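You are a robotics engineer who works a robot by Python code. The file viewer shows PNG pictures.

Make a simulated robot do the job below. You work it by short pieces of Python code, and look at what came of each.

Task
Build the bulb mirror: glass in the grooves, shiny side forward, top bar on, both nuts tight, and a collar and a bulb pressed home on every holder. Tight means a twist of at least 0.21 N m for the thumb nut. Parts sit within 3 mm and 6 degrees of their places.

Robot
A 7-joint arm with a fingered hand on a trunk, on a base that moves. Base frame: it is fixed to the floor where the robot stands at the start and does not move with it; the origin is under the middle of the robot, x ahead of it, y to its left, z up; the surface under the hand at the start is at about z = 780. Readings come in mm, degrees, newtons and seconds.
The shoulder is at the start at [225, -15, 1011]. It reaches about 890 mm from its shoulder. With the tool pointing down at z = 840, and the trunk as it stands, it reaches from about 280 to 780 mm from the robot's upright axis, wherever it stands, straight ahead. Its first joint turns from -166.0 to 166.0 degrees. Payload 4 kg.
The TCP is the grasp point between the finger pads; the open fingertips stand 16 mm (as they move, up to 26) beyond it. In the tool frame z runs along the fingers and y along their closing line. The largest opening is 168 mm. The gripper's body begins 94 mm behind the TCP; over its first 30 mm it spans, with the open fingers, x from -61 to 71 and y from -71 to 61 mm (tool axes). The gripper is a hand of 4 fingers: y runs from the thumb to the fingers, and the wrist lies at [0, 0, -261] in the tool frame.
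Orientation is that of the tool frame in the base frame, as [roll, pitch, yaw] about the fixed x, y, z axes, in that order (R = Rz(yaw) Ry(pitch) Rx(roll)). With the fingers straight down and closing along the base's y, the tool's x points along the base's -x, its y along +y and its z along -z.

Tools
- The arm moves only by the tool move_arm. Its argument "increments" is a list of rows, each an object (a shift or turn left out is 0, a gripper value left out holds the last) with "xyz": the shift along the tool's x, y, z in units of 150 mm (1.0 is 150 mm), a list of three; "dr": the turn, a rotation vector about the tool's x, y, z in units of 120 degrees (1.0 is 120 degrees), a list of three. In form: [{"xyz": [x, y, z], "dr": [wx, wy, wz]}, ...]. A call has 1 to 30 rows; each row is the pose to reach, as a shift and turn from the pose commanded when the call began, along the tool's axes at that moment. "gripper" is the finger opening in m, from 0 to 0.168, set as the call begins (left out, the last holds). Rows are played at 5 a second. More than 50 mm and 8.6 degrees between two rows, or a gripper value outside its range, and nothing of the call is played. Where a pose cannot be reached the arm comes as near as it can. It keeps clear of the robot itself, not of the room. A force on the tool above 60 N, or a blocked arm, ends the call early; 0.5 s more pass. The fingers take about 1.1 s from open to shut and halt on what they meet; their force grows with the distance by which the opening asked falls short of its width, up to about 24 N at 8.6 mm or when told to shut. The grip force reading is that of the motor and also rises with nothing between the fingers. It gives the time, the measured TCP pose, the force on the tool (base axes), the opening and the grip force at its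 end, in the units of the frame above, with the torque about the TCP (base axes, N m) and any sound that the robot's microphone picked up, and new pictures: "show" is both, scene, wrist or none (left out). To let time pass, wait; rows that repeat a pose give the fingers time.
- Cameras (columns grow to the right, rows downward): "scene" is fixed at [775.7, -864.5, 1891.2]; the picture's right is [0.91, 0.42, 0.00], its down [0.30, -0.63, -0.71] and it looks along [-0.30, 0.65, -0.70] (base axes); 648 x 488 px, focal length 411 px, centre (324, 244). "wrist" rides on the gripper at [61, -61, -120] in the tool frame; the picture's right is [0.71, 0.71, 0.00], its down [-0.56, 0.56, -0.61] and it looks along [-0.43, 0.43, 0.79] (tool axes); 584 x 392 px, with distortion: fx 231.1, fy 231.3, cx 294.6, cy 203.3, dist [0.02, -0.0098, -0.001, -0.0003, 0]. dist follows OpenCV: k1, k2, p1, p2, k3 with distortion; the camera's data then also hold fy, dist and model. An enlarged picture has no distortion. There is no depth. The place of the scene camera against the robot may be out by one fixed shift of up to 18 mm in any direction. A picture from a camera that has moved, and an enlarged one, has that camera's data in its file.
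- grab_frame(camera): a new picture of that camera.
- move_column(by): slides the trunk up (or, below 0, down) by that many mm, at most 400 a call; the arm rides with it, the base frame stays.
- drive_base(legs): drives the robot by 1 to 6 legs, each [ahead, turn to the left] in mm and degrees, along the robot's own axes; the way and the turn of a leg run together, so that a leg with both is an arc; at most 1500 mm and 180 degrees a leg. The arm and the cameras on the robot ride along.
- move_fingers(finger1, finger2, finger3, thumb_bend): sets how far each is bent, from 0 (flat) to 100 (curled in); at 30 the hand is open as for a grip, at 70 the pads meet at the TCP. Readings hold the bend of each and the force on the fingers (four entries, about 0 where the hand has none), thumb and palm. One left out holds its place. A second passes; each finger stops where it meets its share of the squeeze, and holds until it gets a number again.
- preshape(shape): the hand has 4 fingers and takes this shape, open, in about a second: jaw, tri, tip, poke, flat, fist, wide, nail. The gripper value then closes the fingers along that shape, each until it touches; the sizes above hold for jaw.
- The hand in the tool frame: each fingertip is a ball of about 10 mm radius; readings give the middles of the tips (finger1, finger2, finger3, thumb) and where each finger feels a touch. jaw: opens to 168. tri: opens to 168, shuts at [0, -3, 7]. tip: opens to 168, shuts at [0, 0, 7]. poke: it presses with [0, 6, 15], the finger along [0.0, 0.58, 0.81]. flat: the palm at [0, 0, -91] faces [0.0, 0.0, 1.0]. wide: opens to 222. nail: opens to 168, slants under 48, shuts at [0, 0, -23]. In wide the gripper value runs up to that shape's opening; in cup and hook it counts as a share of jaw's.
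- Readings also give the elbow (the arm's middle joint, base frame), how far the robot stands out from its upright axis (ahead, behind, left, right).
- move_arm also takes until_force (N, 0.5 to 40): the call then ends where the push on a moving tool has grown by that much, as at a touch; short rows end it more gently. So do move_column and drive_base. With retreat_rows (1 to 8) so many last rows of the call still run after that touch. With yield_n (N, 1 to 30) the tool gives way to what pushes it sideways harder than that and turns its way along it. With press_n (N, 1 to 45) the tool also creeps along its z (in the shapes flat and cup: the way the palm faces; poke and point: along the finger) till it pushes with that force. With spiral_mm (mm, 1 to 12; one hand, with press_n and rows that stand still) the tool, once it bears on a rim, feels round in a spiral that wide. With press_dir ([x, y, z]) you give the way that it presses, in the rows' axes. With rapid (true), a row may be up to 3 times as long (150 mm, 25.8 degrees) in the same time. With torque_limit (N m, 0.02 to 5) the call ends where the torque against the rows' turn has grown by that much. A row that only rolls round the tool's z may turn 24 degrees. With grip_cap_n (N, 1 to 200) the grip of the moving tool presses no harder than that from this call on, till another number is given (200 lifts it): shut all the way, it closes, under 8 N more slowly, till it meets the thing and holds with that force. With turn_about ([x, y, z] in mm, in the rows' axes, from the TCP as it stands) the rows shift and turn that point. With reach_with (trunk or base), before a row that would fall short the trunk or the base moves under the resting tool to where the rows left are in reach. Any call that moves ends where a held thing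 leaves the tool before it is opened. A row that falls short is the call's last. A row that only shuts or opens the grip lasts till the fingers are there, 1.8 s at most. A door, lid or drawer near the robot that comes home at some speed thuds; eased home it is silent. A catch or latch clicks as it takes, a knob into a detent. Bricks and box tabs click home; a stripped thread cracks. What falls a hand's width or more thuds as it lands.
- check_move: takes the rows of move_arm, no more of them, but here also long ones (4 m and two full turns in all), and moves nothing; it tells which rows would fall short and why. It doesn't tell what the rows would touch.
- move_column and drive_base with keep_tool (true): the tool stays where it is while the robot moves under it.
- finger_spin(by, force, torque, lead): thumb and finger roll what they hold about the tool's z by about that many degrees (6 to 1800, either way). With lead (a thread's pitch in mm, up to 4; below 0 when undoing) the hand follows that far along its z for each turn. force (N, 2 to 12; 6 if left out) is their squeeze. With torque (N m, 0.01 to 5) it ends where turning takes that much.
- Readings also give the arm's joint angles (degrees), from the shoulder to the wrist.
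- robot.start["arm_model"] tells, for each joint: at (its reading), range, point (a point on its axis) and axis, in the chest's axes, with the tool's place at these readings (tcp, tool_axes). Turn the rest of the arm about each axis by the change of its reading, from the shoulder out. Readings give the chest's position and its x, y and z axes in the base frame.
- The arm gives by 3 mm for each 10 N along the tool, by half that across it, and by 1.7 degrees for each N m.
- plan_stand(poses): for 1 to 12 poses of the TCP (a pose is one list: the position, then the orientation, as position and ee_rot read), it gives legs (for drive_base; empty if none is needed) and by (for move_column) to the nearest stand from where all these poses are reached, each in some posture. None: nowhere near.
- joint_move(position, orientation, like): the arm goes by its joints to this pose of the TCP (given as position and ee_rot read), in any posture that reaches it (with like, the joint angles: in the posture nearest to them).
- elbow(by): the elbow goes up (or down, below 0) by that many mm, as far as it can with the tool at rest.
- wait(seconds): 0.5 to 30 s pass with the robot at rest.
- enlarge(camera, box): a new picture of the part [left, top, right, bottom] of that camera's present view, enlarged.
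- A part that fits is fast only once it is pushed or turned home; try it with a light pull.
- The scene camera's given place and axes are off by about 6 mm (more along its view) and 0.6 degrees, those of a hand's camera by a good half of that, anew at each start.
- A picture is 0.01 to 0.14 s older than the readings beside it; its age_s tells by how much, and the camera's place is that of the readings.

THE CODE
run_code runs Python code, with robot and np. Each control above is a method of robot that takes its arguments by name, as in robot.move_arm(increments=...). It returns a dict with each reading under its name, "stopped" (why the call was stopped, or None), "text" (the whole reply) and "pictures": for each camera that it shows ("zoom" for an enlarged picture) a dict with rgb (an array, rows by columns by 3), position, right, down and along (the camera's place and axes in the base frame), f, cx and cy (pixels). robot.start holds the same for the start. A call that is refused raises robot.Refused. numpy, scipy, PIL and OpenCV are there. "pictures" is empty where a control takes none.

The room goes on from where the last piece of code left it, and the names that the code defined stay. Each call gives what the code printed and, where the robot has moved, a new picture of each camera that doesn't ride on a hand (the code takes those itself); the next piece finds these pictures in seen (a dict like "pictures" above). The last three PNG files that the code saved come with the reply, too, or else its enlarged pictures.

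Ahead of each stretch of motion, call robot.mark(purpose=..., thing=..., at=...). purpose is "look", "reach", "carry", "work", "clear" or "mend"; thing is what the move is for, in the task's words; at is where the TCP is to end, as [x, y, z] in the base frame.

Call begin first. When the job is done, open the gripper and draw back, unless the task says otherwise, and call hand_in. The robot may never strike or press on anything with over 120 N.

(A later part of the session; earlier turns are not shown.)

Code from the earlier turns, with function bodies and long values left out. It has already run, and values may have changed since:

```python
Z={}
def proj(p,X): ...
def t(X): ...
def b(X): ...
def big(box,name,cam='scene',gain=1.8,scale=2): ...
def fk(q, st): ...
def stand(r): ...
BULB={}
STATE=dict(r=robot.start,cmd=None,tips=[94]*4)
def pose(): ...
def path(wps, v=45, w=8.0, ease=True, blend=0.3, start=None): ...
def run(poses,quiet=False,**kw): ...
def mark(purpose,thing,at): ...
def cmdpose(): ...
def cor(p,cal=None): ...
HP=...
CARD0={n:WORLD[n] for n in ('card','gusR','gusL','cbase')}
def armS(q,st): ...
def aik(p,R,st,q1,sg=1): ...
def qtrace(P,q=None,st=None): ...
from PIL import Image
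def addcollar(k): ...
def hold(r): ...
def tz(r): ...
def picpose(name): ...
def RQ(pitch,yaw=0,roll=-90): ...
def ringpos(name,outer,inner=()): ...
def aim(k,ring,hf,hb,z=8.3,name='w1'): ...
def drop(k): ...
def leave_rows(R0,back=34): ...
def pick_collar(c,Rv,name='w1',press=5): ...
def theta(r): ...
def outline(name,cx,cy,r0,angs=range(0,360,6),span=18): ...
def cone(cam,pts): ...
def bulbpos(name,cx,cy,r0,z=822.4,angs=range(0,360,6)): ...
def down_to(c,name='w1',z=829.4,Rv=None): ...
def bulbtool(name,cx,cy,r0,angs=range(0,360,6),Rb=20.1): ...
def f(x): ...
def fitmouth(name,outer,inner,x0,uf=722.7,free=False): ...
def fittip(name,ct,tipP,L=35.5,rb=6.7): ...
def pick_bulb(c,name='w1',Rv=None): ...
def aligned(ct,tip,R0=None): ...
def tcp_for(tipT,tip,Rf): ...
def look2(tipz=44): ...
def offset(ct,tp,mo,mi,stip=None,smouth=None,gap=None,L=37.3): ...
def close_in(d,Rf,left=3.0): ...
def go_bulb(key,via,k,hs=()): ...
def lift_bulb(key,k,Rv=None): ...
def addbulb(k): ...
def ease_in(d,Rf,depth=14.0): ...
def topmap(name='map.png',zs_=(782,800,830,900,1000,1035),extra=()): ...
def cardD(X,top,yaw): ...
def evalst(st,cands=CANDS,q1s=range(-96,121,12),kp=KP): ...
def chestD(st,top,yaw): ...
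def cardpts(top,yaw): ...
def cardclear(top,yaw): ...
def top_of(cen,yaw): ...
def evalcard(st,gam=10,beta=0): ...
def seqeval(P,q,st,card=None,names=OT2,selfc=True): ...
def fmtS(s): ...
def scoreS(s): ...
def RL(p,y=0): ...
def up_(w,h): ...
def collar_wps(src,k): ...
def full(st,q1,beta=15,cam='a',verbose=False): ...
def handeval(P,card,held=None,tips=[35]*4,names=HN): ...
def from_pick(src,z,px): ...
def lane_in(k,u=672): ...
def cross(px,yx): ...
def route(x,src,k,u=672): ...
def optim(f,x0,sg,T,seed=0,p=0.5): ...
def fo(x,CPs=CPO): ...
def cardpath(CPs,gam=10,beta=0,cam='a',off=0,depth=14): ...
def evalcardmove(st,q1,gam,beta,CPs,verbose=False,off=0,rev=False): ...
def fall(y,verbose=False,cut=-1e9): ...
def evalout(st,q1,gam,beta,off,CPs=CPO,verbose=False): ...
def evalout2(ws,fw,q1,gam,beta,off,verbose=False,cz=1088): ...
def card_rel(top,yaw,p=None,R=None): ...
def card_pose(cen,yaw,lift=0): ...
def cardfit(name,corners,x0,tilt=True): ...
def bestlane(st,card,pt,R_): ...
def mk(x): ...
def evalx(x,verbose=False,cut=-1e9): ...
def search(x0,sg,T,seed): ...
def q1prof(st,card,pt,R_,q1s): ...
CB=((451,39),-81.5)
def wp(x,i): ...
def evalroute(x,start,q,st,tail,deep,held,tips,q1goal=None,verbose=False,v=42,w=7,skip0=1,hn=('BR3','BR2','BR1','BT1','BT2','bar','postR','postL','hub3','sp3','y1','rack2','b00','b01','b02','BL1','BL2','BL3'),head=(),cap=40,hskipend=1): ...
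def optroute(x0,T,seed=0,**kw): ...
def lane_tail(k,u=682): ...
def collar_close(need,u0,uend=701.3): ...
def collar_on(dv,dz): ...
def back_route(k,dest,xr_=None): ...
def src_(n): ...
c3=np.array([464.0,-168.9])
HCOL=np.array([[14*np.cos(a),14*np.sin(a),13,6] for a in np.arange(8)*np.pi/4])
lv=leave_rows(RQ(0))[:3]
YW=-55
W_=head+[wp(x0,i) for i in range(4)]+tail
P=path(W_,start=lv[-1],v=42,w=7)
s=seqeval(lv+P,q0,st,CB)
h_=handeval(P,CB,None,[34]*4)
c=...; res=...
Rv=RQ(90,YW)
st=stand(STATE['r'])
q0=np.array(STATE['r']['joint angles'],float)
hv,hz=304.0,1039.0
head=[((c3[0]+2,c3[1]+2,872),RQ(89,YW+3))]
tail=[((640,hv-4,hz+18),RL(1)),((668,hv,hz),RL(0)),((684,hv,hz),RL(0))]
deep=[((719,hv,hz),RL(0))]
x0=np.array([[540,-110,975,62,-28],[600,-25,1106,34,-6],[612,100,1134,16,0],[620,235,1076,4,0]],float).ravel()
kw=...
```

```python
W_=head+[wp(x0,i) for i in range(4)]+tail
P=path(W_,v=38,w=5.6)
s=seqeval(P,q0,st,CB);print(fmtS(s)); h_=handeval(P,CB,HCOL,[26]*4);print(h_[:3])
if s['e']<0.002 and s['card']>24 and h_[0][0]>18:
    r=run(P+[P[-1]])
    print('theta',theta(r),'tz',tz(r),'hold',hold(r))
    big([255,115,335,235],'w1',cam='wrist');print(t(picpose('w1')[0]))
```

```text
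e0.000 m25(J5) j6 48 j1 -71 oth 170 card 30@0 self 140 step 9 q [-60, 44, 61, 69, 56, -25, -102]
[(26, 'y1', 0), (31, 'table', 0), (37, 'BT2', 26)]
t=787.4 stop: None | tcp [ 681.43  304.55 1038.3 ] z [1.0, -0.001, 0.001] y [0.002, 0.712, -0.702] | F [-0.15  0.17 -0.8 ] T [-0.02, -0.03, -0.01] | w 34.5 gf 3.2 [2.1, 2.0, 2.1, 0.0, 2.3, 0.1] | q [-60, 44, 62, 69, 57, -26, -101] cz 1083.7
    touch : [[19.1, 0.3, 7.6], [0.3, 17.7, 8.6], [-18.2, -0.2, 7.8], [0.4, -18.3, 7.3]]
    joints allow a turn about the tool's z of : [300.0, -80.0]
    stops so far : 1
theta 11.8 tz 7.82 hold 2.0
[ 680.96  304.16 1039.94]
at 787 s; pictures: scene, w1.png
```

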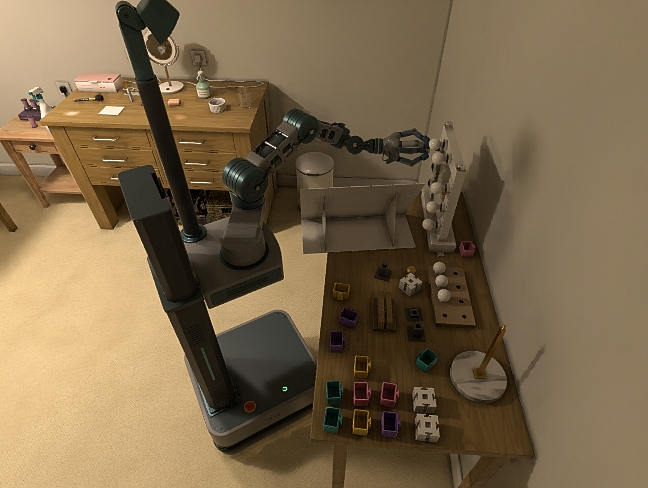

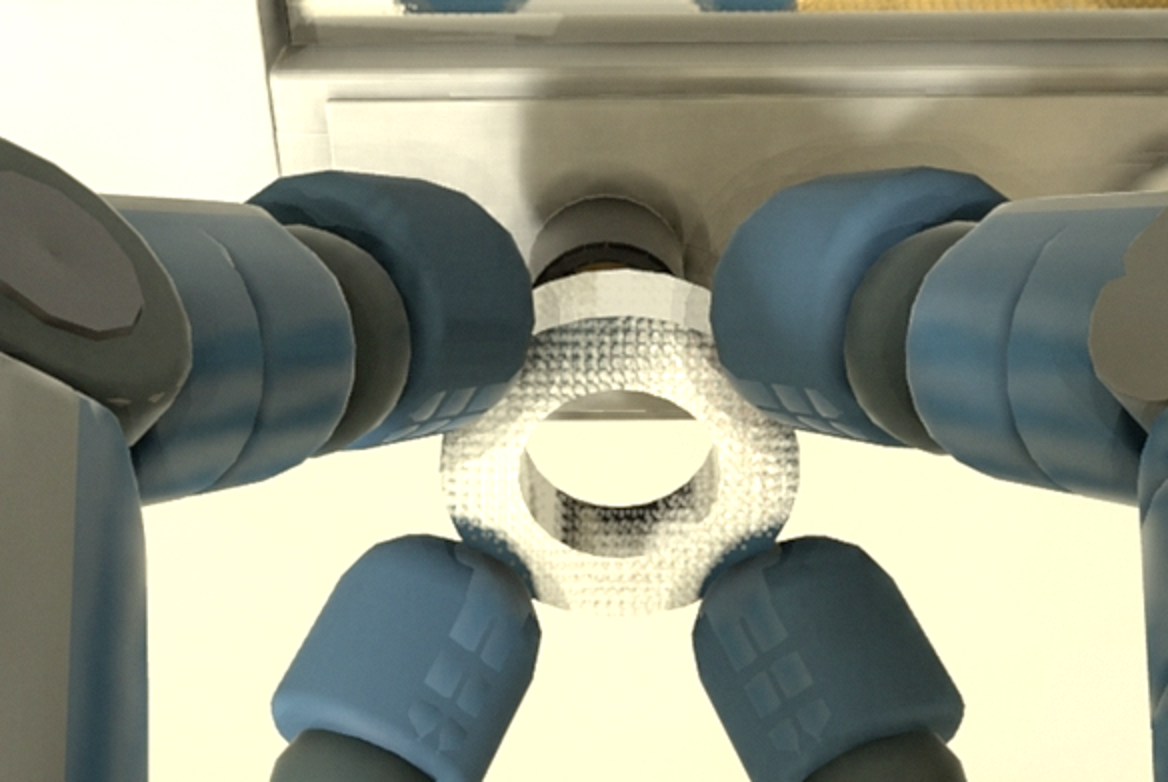

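```python
big([255,115,335,235],'w1',cam='wrist',gain=1.0)
a=Z['w1']['rgb'].astype(float)
Image.fromarray((255*np.clip(a/255*2.2,0,1)**0.8).astype(np.uint8)).crop((500,170,740,330)).resize((1200,800),Image.BICUBIC).save('c.png')
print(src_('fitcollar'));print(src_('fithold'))
```

```text
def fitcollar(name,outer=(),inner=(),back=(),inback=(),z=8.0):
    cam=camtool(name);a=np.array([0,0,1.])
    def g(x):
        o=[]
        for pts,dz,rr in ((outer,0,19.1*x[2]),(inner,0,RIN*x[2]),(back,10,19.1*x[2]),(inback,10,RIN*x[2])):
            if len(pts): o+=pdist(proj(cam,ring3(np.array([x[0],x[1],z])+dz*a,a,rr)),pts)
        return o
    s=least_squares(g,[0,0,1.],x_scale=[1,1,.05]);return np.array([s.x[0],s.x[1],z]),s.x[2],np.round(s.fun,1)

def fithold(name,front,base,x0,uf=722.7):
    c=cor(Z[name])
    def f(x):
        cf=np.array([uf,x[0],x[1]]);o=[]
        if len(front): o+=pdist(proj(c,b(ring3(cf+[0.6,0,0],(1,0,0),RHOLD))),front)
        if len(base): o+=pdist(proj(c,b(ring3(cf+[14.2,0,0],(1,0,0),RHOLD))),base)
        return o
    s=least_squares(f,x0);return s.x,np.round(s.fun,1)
at 787 s; pictures: w1.png, c.png
```

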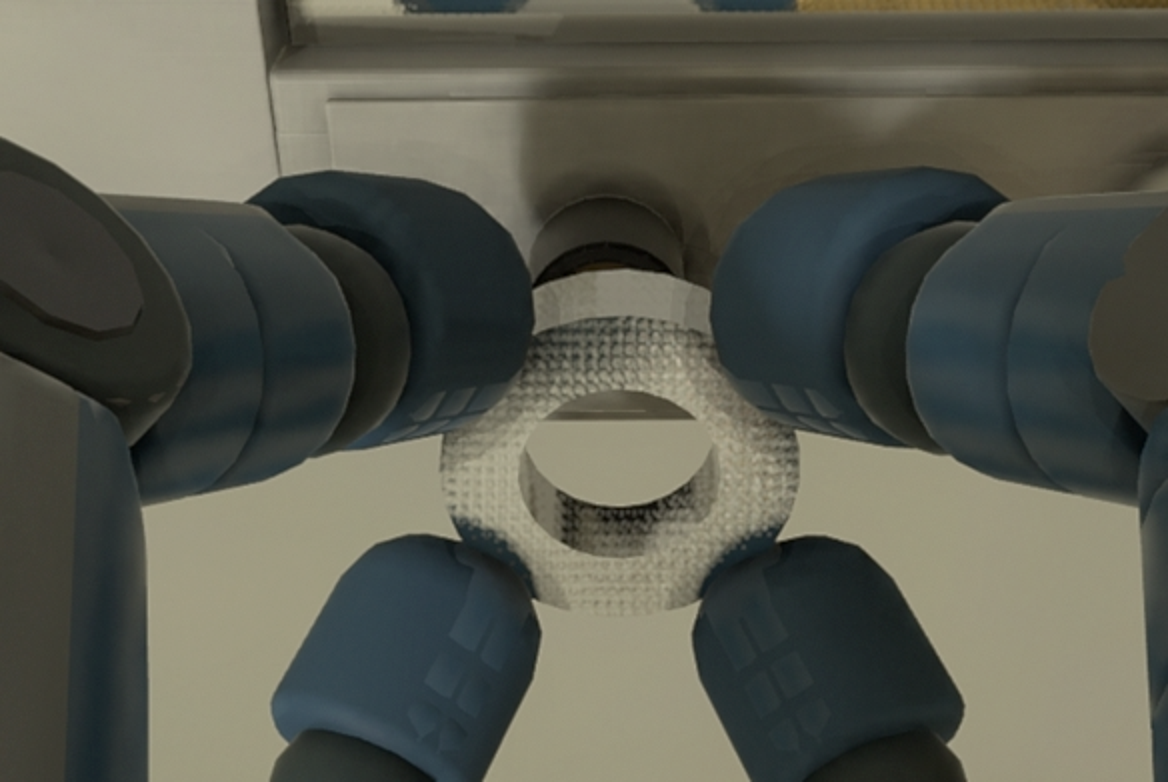

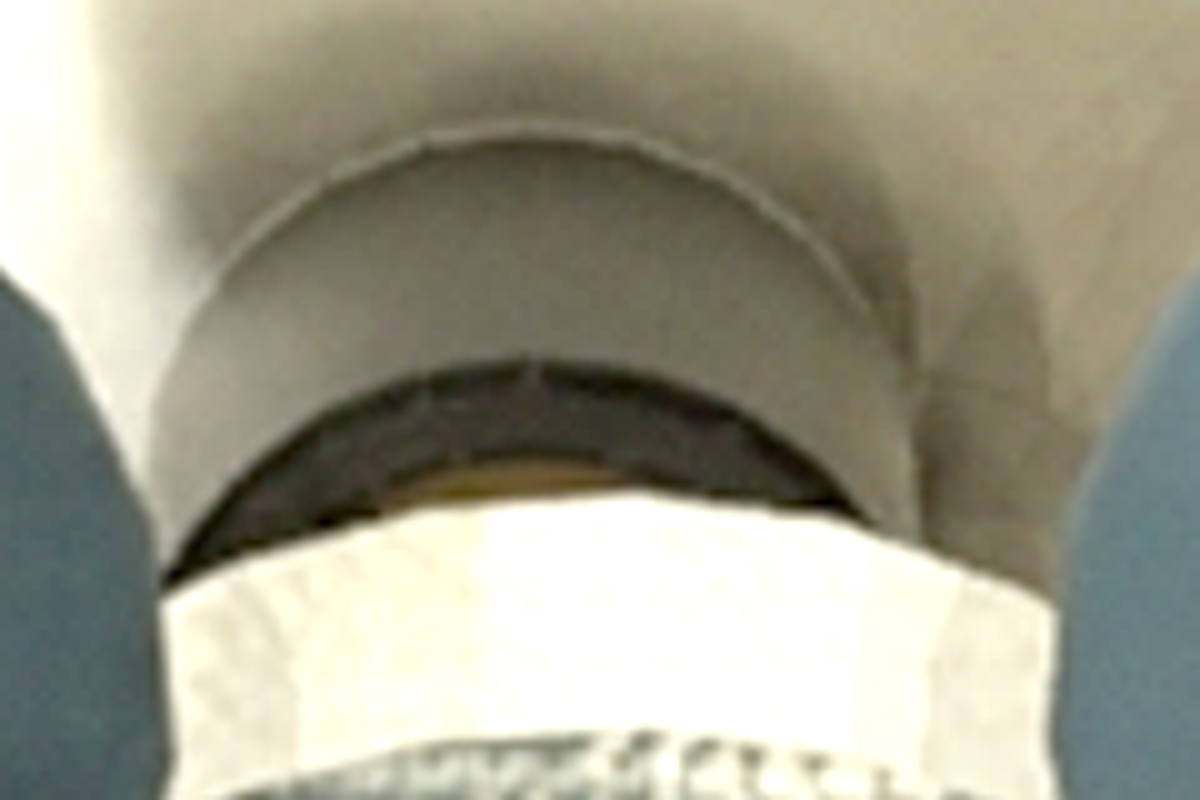

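```python
cv=lambda L_:[(500+x/5,170+y/5) for x,y in L_]
hf=cv([(530,358),(400,378),(280,443),(175,560),(660,374),(780,435),(870,518)])
hb=cv([(530,138),(400,160),(280,230),(195,320),(660,160),(780,230),(870,325)])
ring=([(620,317),(441,468),(799,468),(620,615),(540,331),(700,331)],[(620,390),(620,556),(520,475),(720,475)],[(620,269),(540,286),(700,285)],[(620,507),(560,490),(680,490)])
need,u0,h=aim('L3',ring,hf,hb,z=8.0)
if np.abs(need).max()<3: r=collar_close(need,u0)
```

```text
collar [ 1.24 -0.03  8.  ] 0.979 3.3 holder [ 302.78 1040.22] 2.3 tcp [ 680.96  304.16 1039.94] need [-0.5   1.12]
t=788.8 stop: None | tcp [ 702.3   302.67 1041.7 ] z [1.0, -0.002, 0.002] y [0.003, 0.706, -0.708] | F [-0.17  0.39  0.7 ] T [0.02, 0.01, 0.01] | w 34.2 gf 2.9 [2.1, 1.9, 2.1, 0.1, 2.1, 0.0] | q [-57, 42, 62, 67, 55, -25, -104] cz 1083.7
    touch : [[19.0, -0.1, 7.7], [0.1, 18.4, 7.6], [-17.5, 0.6, 7.5], [0.2, -17.8, 9.0]]
    joints allow a turn about the tool's z of : [300.0, -80.0]
    stops so far : 1
[ 701.35  302.47 1041.3 ]
at 789 s; pictures: scene, w1.png, c.png
```

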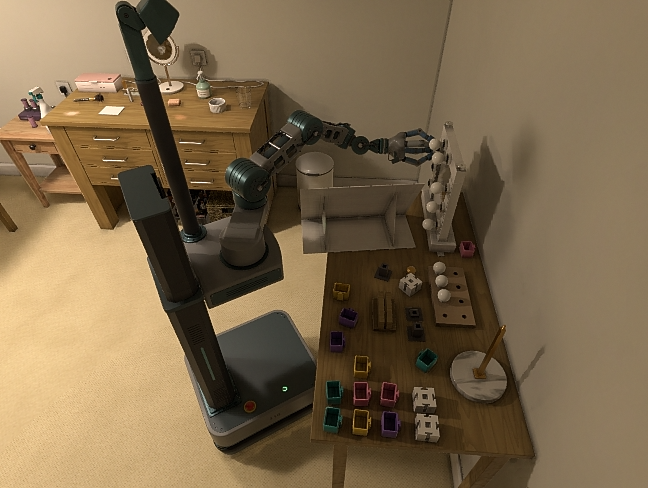

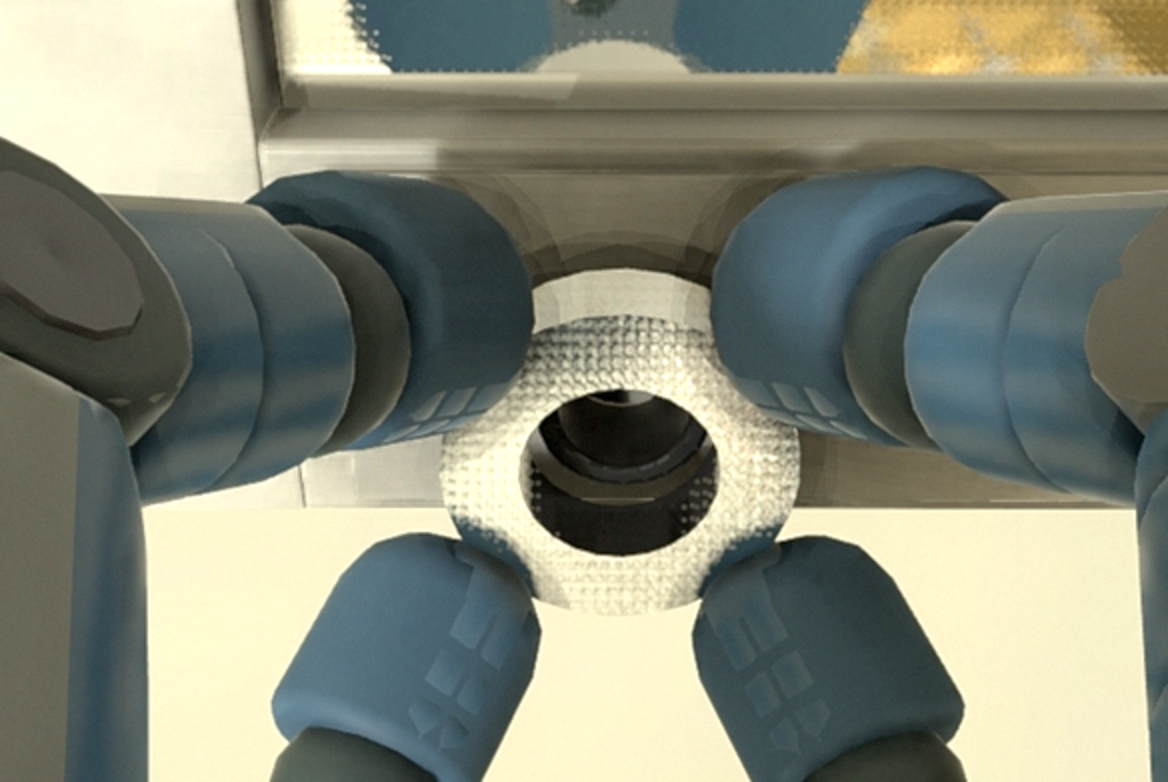

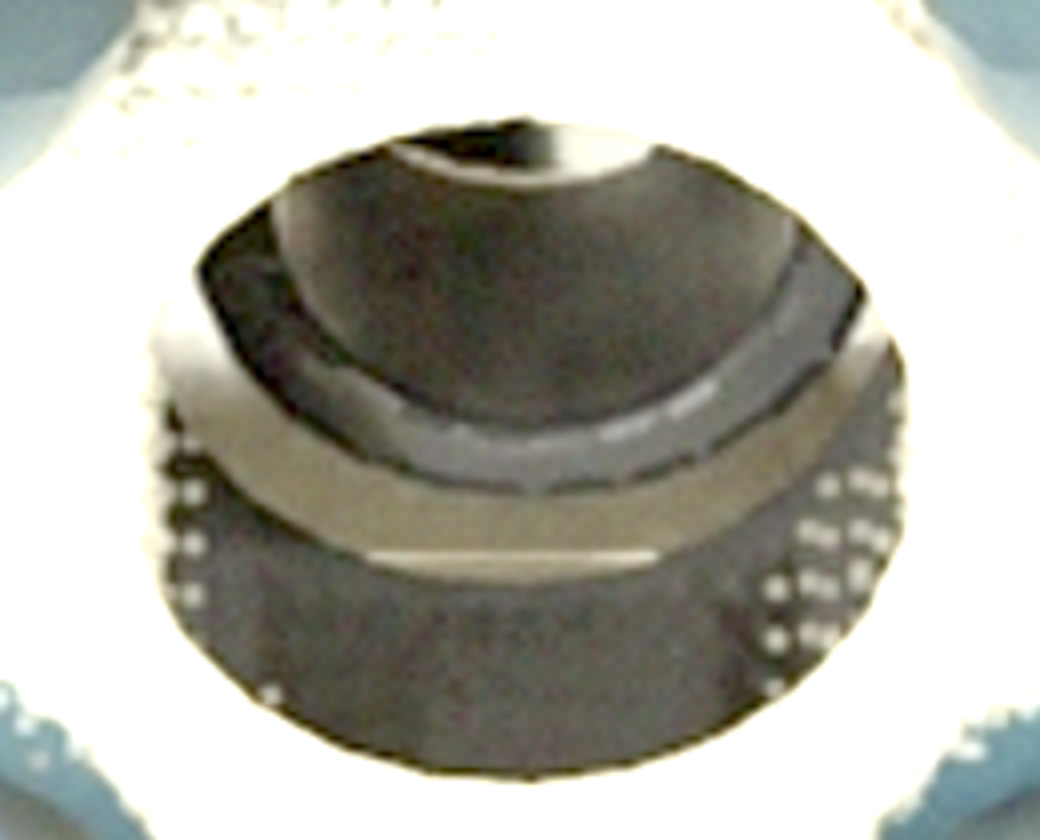

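```python
mark('work','collar',(719,302.4,1041.3))
r=collar_on(-0.3,-0.4)
print(t(pose()[0]))
```

```text
t=791.1 stop: stopped in row 9: the force on the tool changed by as much as was asked; the commanded pose now lies on the row's line, as far along as the tool got | tcp [ 718.5   304.78 1041.2 ] z [1.0, 0.007, 0.0] y [-0.005, 0.706, -0.708] | F [-1.41 -0.84 -0.1 ] T [-0.01, 0.02, 0.0] | w 33.6 gf 2.9 [2.6, 1.9, 2.5, 0.0, 2.4, 0.1] | q [-54, 40, 63, 65, 53, -25, -106] cz 1083.7
    touch : [[18.8, 0.1, 8.4], [0.3, 19.1, 9.0], [-18.0, -0.2, 8.4], [0.4, -17.8, 7.6]]
    joints allow a turn about the tool's z of : [300.0, -70.0]
    stops so far : 1
    stopped in row 9 : the force on the tool changed by as much as was asked; the commanded pose now lies on the row's line, as far along as the tool got
t=791.7 stop: None | tcp [ 719.    304.69 1041.1 ] z [1.0, 0.005, 0.0] y [-0.004, 0.703, -0.711] | F [-6.25 -0.87  0.1 ] T [-0.01, 0.0, -0.05] | w 34.2 gf 3.0 [4.6, 2.1, 2.7, 0.1, 3.1, 0.1] | q [-54, 40, 63, 64, 53, -25, -106] cz 1083.7
    mean force : [-3.75, -1.8, -0.5]
    touch : [[21.2, -2.2, 12.1], [0.1, 19.2, 8.8], [-17.9, 0.0, 8.6], [0.0, -18.0, 7.2]]
    joints allow a turn about the tool's z of : [300.0, -70.0]
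    stops so far : 1
heard None
[ 719.    304.69 1041.1 ]
at 792 s; pictures: scene, w1.png
```

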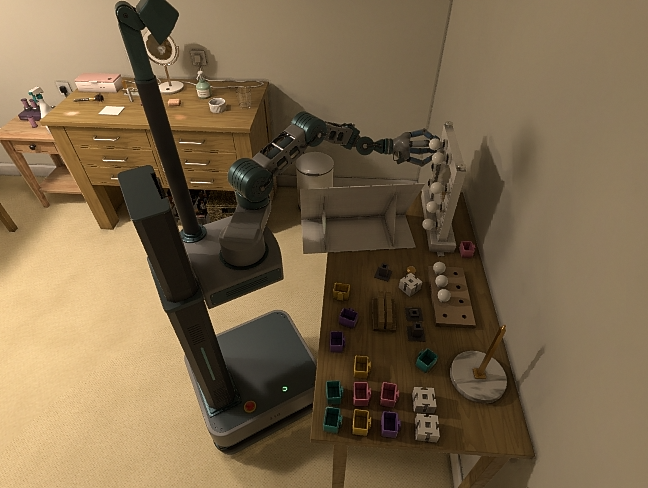

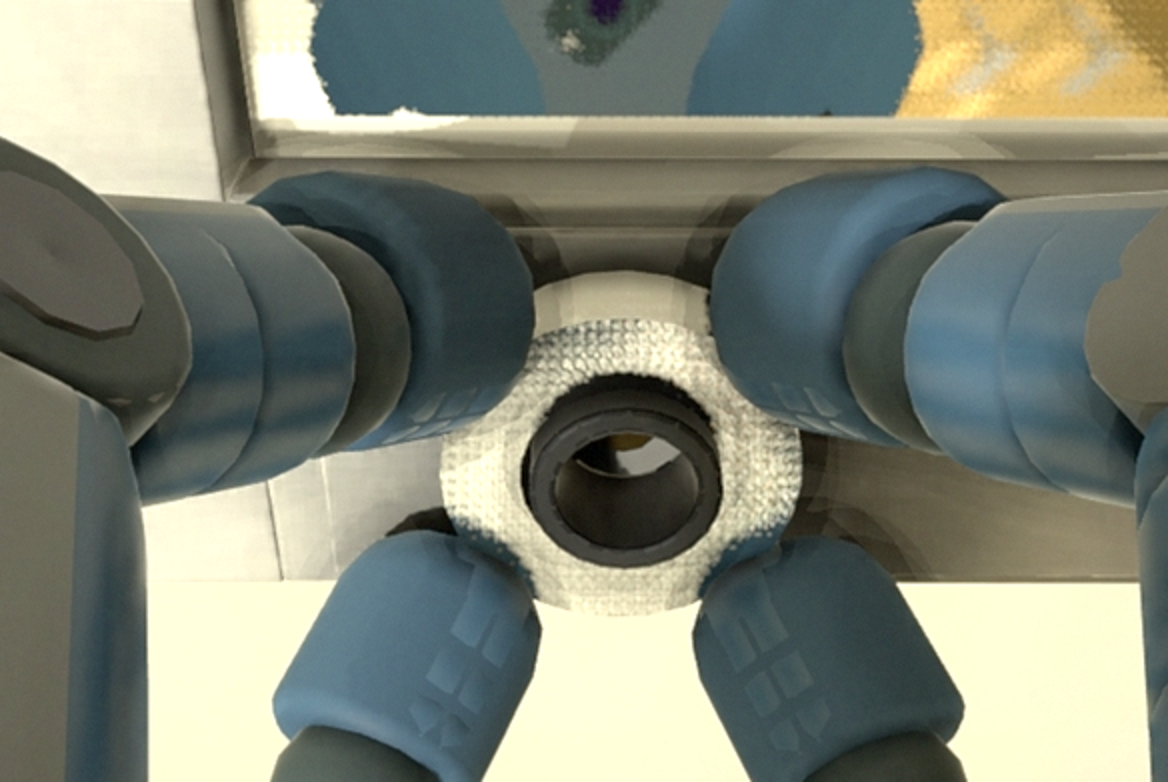

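```python
addcollar('L3');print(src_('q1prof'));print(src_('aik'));print(BULB)
st=stand(STATE['r'])
for key in ('b00','b01','b02'):
    for z in (829,880):
        print(key,z,q1prof(st,CB,(BULB[key][0],BULB[key][1],z),RQ(90),range(-50,61,10)))
for k in ('L1','L2','L3'):
    for u in (655,692):
        print(k,u,q1prof(st,CB,(u,HP[k][0],HP[k][1]+1),RL(0),range(-90,1,10)))
```

```text
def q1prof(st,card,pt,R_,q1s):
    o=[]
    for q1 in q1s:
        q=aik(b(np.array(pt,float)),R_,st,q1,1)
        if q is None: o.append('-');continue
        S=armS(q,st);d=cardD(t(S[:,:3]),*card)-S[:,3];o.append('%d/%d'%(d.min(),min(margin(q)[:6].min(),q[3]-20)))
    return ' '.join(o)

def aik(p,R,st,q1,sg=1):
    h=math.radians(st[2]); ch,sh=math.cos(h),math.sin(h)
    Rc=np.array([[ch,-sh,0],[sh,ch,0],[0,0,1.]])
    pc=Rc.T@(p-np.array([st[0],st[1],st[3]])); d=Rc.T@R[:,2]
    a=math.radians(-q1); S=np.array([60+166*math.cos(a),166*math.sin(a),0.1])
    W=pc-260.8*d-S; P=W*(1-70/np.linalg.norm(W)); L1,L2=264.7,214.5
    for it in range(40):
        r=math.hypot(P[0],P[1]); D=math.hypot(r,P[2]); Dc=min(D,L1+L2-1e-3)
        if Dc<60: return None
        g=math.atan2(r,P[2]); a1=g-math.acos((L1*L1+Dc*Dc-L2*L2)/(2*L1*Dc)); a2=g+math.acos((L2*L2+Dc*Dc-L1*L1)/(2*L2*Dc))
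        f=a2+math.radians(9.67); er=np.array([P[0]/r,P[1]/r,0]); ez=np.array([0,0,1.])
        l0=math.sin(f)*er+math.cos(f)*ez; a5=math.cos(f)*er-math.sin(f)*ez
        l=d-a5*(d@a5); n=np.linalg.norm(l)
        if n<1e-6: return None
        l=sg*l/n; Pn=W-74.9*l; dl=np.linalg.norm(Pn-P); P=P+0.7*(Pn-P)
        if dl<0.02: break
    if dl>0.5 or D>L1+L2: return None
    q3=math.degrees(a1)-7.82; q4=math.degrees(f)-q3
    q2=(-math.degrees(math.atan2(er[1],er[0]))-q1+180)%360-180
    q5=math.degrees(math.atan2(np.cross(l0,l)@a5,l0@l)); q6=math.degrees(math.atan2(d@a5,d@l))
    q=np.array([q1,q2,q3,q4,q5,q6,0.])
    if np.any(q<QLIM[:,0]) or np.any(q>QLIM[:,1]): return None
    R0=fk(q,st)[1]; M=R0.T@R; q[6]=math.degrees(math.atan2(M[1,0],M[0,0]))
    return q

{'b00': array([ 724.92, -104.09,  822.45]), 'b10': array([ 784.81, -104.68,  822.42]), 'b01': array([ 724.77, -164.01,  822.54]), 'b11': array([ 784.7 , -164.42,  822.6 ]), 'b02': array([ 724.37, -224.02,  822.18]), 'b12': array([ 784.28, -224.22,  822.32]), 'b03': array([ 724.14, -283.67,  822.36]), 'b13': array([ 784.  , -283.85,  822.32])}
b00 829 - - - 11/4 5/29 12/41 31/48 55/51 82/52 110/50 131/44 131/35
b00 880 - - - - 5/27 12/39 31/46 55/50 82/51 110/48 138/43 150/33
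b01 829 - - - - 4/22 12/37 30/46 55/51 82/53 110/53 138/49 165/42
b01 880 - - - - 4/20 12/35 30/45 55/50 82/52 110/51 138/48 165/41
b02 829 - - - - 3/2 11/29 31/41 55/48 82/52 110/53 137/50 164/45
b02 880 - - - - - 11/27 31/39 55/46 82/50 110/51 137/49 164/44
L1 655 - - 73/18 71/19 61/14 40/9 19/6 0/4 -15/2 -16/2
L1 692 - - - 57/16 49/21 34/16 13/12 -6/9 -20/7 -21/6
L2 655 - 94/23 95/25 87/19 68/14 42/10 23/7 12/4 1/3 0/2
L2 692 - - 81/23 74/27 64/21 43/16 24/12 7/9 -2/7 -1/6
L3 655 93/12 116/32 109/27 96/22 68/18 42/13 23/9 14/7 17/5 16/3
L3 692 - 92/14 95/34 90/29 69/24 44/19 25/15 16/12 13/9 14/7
at 792 s; pictures: none, as the robot has not moved
```

```python
st=stand(STATE['r']);q0=np.array(STATE['r']['joint angles'],float)
lv=leave_rows(RQ(0))[:3];q_lv=qtrace(lv,q0,st)[0][-1]
bp=BULB['b00']
head=[((680,304.5,1041),RL(0))]
tail=[((bp[0],bp[1],890),RQ(90)),((bp[0],bp[1],866),RQ(90))];deep=[((bp[0],bp[1],829),RQ(90))]
HN2=('BR3','BR2','BR1','BT1','BT2','bar','postR','postL','hub3','sp3','b01','b02','nutR')
kw=dict(start=lv[-1],q=q_lv,st=st,tail=tail,deep=deep,held=None,tips=[36]*4,head=head,hn=HN2,q1goal=None)
for x0 in ([[626,255,1080,4,0],[616,100,1134,18,0],[630,-30,1106,40,0],[700,-100,980,78,0]],
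           [[626,255,1085,10,0],[616,100,1134,35,0],[640,-50,1106,65,0],[710,-104,980,85,0]],
           [[626,255,1080,2,0],[616,100,1134,6,0],[660,-70,1106,20,0],[740,-120,980,60,0]]):
    print(evalroute(np.array(x0,float).ravel(),verbose=True,**kw))
```

```text
rows 18 e 0.0002 arm-card 5 15 oth 73 m 29 hand [(24, 'BT2', 1), (37, 'card', 5)] self 168
[[626, 255, 1080, 4, 0], [616, 100, 1134, 18, 0], [630, -30, 1106, 40, 0], [700, -100, 980, 78, 0]]
[[-62, 46, 58, 74, 56, -26, -101], [-70, 62, 30, 103, 45, -24, -106], [-61, 74, 5, 117, 18, -9, -125], [-43, 81, 2, 110, -4, 20, -137], [-29, 70, 18, 91, -5, 44, -139], [-12, 51, 40, 68, -2, 64, -140], [-4, 40, 59, 58, 0, 63, -139]] [-4, 40, 59, 58, 0, 63, -139]
0.19130767437557417
rows 18 e 0.0002 arm-card 5 14 oth 73 m 27 hand [(21, 'BT2', 1), (40, 'BT1', 4)] self 182
[[626, 255, 1085, 10, 0], [616, 100, 1134, 35, 0], [640, -50, 1106, 65, 0], [710, -104, 980, 85, 0]]
[[-62, 46, 57, 74, 56, -25, -102], [-67, 59, 25, 100, 39, -11, -112], [-56, 68, 5, 104, 17, 18, -128], [-38, 70, 7, 92, 1, 47, -135], [-22, 61, 23, 76, -4, 65, -137], [-7, 45, 46, 59, -1, 73, -139], [-5, 42, 60, 56, 0, 64, -139]] [-5, 42, 60, 56, 0, 64, -139]
0.15769247919206997
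rows 22 e 0.0002 arm-card 5 18 oth 73 m 20 hand [(24, 'BT2', 1), (26, 'card', 8)] self 188
[[626, 255, 1080, 2, 0], [616, 100, 1134, 6, 0], [660, -70, 1106, 20, 0], [740, -120, 980, 60, 0]]
[[-62, 46, 58, 74, 57, -26, -101], [-71, 62, 35, 102, 50, -30, -101], [-65, 75, 14, 121, 28, -33, -116], [-48, 86, 4, 127, -6, -23, -139], [-35, 84, 9, 115, -13, 0, -144], [-23, 69, 23, 94, -9, 26, -142], [-11, 52, 38, 75, -4, 51, -140], [-1, 37, 54, 59, 0, 66, -138]] [-1, 37, 58, 60, 0, 62, -138]
-2.0705898893082804
at 792 s; pictures: none, as the robot has not moved
```

```python
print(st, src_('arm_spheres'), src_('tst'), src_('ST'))
for dz in (0,20,40,60,80):
    s_=np.array(st,float)+[0,0,0,dz]
    print('dz',dz)
    for key in ('b00','b02'): print('  ',key,q1prof(s_,CB,(BULB[key][0],BULB[key][1],829),RQ(90),range(-30,31,10)))
    print('   L1',q1prof(s_,CB,(692,303.5,879.5),RL(0),range(-70,-19,10)),'|',q1prof(s_,CB,(660,303.5,879.5),RL(0),range(-70,-19,10)))
```

```text
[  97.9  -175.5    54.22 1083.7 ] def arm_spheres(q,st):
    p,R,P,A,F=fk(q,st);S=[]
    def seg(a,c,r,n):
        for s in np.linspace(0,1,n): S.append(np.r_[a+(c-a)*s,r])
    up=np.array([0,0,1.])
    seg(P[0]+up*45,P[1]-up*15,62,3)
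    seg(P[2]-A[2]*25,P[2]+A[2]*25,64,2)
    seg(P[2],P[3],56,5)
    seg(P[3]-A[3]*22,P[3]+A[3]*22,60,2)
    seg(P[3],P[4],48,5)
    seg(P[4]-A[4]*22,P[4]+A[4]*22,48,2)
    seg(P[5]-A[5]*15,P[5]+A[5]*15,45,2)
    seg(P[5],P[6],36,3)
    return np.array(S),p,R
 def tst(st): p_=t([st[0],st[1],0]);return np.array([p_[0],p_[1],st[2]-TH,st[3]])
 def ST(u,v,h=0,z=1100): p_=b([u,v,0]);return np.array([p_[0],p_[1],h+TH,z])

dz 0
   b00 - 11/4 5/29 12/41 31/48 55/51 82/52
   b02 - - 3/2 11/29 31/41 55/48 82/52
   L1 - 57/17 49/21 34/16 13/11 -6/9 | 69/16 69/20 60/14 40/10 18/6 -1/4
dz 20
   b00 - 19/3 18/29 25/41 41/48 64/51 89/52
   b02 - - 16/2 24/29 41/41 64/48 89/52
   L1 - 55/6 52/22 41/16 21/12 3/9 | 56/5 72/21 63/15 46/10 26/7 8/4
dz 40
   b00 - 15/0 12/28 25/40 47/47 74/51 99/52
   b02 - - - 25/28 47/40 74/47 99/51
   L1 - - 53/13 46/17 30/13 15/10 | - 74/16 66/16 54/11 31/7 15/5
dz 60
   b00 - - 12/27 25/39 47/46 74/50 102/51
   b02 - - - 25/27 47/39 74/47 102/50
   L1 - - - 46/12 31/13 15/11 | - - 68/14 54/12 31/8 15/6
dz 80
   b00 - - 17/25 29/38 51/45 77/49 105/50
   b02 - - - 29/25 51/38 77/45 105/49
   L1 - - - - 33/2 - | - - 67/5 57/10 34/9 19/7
at 792 s; pictures: none, as the robot has not moved
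```

```python
def cyc_test(dz,verbose=True):
    s_=np.array(st,float)+[0,0,0,dz]
    P0=lv+path([((655,302,1041),RL(0))],start=lv[-1]);qa=qtrace(P0,q0,st)[0][-1]
    start=(P0[-1][0]+[0,0,dz],P0[-1][1])
    kw=dict(start=start,q=qa,st=s_,tail=tail,deep=deep,held=None,tips=[36]*4,head=[],hn=HN2,q1goal=None)
    x0=np.array([[620,235,1095,4,0],[610,100,1134,14,0],[635,-70,1106,32,0],[715,-120,975,72,0]],float).ravel()
    evalroute(x0,verbose=True,**kw)
    return kw,x0
for dz in (15,25,35): print('dz',dz);kw,x0=cyc_test(dz)
```

```text
dz 15
rows 19 e 0.0002 arm-card 15 16 oth 73 m 23 hand [(28, 'BT2', 0), (35, 'card', 4)] self 167
[[620, 235, 1095, 4, 0], [610, 100, 1134, 14, 0], [635, -70, 1106, 32, 0], [715, -120, 975, 72, 0]]
[[-68, 53, 50, 86, 57, -27, -98], [-70, 67, 24, 112, 40, -27, -108], [-58, 80, 4, 124, 11, -17, -128], [-42, 88, 2, 119, -11, 3, -142], [-30, 76, 16, 101, -9, 27, -142], [-15, 57, 35, 77, -4, 51, -141], [-3, 39, 56, 59, 0, 65, -139]] [-3, 39, 60, 59, 0, 61, -139]
dz 25
rows 19 e 0.0002 arm-card 16 15 oth 73 m 22 hand [(28, 'BT2', 0), (35, 'card', 4)] self 172
[[620, 235, 1095, 4, 0], [610, 100, 1134, 14, 0], [635, -70, 1106, 32, 0], [715, -120, 975, 72, 0]]
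[[-68, 53, 50, 86, 57, -28, -98], [-70, 68, 24, 112, 40, -28, -107], [-58, 80, 5, 125, 10, -18, -128], [-42, 88, 3, 120, -11, 2, -142], [-30, 76, 16, 102, -9, 26, -142], [-15, 57, 36, 78, -4, 50, -141], [-2, 39, 57, 59, 0, 64, -139]] [-2, 39, 61, 59, 0, 60, -139]
dz 35
rows 19 e 0.0002 arm-card 13 15 oth 73 m 21 hand [(28, 'BT2', 0), (35, 'card', 4)] self 177
[[620, 235, 1095, 4, 0], [610, 100, 1134, 14, 0], [635, -70, 1106, 32, 0], [715, -120, 975, 72, 0]]
[[-69, 54, 51, 86, 57, -28, -97], [-70, 68, 26, 113, 40, -29, -106], [-57, 80, 6, 126, 10, -20, -128], [-41, 88, 4, 122, -11, 0, -143], [-29, 75, 17, 103, -9, 24, -142], [-14, 57, 36, 79, -4, 48, -141], [-2, 38, 58, 60, 0, 62, -139]] [-2, 38, 62, 59, 0, 58, -138]
at 792 s; pictures: none, as the robot has not moved
```

```python
for dz in (0,25,50):
    s_=np.array(st,float)+[0,0,0,dz]
    for q1 in (-20,-10,0):
        q=aik(b(np.array([715,-104,950.])),RQ(75),s_,q1,1)
        S=armS(q,s_);X=t(S[:,:3]);d=cardD(X,*CB)-S[:,3];i=d.argmin();print(dz,q1,i,np.round(X[i]),S[i,3],round(d[i]),np.round(np.sort(d)[:5]))
print(cardpts(*CB)); print(CARD0.keys()); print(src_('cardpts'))
p_,R_,Pj,Aj,Fj=fk(q0,st);print(np.round(t(np.array(Pj))))
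```

```text
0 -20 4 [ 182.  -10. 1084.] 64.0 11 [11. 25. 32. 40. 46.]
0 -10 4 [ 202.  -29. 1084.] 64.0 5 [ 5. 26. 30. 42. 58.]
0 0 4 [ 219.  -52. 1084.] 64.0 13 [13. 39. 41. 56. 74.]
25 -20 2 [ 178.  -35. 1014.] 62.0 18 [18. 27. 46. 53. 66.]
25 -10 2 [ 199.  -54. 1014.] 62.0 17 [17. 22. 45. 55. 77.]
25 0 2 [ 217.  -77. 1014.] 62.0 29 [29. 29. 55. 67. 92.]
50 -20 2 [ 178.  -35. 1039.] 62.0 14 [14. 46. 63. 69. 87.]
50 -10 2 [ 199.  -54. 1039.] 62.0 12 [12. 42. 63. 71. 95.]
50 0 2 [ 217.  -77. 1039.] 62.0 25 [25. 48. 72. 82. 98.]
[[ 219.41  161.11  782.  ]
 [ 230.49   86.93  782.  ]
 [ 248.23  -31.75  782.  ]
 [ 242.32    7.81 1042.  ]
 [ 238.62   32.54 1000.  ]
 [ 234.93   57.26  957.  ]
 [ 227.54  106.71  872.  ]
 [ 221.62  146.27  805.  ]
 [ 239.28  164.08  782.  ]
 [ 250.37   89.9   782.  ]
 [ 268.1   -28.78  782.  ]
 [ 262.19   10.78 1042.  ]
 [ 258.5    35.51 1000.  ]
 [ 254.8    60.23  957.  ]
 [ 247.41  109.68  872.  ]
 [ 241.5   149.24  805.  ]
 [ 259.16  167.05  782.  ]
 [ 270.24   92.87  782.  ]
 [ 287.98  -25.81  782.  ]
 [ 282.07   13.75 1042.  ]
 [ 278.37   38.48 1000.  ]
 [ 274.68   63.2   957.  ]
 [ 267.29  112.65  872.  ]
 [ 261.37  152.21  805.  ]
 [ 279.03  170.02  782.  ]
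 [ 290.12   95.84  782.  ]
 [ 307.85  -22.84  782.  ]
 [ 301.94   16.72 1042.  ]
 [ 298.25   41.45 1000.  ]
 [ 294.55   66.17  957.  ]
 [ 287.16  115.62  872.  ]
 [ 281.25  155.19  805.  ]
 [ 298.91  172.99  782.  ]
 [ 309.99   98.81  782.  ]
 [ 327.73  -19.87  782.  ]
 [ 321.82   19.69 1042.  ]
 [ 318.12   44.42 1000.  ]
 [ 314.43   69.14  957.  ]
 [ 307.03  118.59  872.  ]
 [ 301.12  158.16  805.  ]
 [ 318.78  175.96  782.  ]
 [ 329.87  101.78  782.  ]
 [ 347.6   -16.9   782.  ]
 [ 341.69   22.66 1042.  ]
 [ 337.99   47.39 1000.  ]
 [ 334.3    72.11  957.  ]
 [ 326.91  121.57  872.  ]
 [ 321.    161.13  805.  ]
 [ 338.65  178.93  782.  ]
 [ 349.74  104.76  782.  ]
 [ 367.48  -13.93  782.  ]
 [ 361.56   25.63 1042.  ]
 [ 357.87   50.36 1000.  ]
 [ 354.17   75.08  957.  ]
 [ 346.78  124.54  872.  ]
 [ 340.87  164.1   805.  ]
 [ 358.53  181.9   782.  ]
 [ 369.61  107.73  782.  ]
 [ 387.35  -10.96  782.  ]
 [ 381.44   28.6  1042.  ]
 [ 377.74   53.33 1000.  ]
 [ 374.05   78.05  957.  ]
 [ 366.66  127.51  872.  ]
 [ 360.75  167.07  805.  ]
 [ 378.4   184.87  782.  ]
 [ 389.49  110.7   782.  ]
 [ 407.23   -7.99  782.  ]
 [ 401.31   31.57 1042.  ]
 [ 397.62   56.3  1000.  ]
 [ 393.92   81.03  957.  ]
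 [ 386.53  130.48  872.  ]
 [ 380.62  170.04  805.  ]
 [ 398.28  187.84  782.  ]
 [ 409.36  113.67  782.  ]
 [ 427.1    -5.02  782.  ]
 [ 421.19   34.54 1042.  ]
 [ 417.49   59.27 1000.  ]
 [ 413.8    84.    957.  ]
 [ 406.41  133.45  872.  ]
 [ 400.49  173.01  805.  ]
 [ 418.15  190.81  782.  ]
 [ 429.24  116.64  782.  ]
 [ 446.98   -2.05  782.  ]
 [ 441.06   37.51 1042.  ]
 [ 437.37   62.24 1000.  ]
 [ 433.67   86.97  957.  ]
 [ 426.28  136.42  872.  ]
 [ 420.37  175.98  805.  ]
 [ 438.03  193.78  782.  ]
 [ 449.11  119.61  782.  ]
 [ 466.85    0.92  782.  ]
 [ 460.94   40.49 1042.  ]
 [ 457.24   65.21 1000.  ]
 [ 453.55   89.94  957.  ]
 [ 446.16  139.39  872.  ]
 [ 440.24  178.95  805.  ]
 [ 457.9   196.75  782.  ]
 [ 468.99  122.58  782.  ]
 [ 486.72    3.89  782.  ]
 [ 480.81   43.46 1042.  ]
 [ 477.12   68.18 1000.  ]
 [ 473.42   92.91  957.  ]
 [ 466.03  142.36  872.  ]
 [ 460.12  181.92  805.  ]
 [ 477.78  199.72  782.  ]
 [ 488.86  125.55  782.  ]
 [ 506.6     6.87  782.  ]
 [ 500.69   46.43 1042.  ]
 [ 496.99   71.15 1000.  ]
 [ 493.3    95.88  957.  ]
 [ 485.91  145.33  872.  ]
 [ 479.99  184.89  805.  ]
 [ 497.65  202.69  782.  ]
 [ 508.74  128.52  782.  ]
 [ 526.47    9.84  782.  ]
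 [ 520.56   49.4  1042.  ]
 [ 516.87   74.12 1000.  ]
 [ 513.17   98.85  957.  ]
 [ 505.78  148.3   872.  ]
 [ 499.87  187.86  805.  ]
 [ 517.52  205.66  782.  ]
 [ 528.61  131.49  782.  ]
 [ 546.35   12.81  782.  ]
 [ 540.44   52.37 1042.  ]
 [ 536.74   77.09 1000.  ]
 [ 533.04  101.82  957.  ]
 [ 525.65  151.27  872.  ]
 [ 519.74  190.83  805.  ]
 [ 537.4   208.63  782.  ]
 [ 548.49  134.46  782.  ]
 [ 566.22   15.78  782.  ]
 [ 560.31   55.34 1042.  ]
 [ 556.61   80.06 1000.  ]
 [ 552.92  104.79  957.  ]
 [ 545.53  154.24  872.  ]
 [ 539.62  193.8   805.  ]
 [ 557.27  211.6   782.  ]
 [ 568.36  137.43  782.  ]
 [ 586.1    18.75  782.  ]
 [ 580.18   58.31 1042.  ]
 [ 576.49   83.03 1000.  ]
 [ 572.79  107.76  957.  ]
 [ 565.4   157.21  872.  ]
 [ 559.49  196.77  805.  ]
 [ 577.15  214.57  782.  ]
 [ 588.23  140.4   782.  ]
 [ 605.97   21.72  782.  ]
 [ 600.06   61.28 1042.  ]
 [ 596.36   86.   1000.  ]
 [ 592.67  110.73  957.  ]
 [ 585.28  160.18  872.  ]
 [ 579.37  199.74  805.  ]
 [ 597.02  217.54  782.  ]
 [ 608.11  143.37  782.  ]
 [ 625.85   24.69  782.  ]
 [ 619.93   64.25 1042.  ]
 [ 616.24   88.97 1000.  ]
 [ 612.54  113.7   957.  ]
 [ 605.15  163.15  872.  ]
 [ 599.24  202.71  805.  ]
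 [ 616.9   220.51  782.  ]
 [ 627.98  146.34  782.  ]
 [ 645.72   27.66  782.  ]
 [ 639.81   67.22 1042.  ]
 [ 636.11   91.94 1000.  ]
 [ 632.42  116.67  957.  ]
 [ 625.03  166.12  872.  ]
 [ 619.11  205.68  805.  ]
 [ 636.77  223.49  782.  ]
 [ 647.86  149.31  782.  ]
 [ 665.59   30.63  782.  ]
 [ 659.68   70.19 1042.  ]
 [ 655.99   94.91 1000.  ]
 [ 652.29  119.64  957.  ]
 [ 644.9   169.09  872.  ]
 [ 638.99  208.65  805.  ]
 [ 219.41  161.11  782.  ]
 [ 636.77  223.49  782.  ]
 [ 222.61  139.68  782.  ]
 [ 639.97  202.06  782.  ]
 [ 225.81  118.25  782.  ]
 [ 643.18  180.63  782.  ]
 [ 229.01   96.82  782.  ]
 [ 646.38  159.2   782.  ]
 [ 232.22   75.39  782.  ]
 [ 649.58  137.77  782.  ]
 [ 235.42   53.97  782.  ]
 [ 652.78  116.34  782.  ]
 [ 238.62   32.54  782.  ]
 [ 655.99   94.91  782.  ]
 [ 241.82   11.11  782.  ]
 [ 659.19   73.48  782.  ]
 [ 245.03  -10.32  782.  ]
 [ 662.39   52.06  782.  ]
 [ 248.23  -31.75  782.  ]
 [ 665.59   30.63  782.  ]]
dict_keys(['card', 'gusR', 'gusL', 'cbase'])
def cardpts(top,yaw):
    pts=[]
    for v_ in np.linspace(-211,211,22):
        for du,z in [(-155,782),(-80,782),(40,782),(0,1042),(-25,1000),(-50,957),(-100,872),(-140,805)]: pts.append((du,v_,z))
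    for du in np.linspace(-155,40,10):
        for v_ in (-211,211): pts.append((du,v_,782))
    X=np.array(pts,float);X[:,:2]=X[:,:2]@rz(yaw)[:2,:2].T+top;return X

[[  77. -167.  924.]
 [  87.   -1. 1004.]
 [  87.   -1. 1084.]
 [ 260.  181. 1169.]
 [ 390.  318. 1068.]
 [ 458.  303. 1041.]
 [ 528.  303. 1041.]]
at 792 s; pictures: none, as the robot has not moved
```

```python
def backst(d,dz=0):
    h=np.radians(st[2]);return np.array(st,float)+[-d*np.cos(h),-d*np.sin(h),0,dz]
for d in (20,30,40):
    s_=backst(d);print('back',d)
    for key in ('b00','b02'): print('  ',key,q1prof(s_,CB,(BULB[key][0],BULB[key][1],829),RQ(90),range(-20,31,10)))
    print('   L1',q1prof(s_,CB,(692,303.5,879.5),RL(0),range(-70,-9,10)),'|',q1prof(s_,CB,(660,303.5,879.5),RL(0),range(-70,-9,10)))
    print('   L3',q1prof(s_,CB,(692,303.5,1040),RL(0),range(-70,-9,10)))
```

```text
back 20
   b00 - 22/16 27/31 44/39 67/43 94/44
   b02 - - 25/18 43/33 66/41 93/45
   L1 - - 45/16 34/20 21/15 1/12 -12/10 | - 66/18 58/18 45/13 26/10 6/7 -6/6
   L3 94/21 88/32 80/27 60/22 42/18 27/14 18/12
back 30
   b00 - 31/2 35/25 51/34 74/39 100/39
   b02 - - 33/10 50/28 73/37 99/41
   L1 - - 39/5 32/19 17/17 1/14 -19/12 | - 52/9 58/21 44/15 29/12 12/9 -8/7
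   L3 84/10 87/31 78/28 65/23 46/19 31/16 22/13
back 40
   b00 - - 44/18 59/29 81/33 107/34
   b02 - - - 57/22 79/32 106/36
   L1 - - - 31/10 15/17 -2/16 -25/11 | - - 57/17 43/17 27/13 9/10 -12/9
   L3 - 87/24 78/29 67/25 51/21 35/17 26/14
at 792 s; pictures: none, as the robot has not moved
```

```python
big([205,135,345,265],'s7',gain=2.0)
from PIL import ImageDraw
im=Image.fromarray(Z['s7']['rgb']);dr=ImageDraw.Draw(im);cs=cor(Z['s7'])
S=armS(q0,st)
for i in (0,1,2,3,4):
    xy=proj(cs,S[i,:3]);dist=(S[i,:3]-np.array(cs['position']))@np.array(cs['along']);rr=S[i,3]*cs['f']/dist
    dr.ellipse([xy[0]-rr,xy[1]-rr,xy[0]+rr,xy[1]+rr],outline=(255,0,0) if i>2 else (0,255,0))
for p_ in [(242.3,7.8,1042),(248,-31.7,782),(219.4,161,782)]:
    xy=proj(cs,b(p_));dr.ellipse([xy[0]-4,xy[1]-4,xy[0]+4,xy[1]+4],outline=(0,0,255))
im.save('s7.png')
```

```text
at 792 s; pictures: s7.png
```

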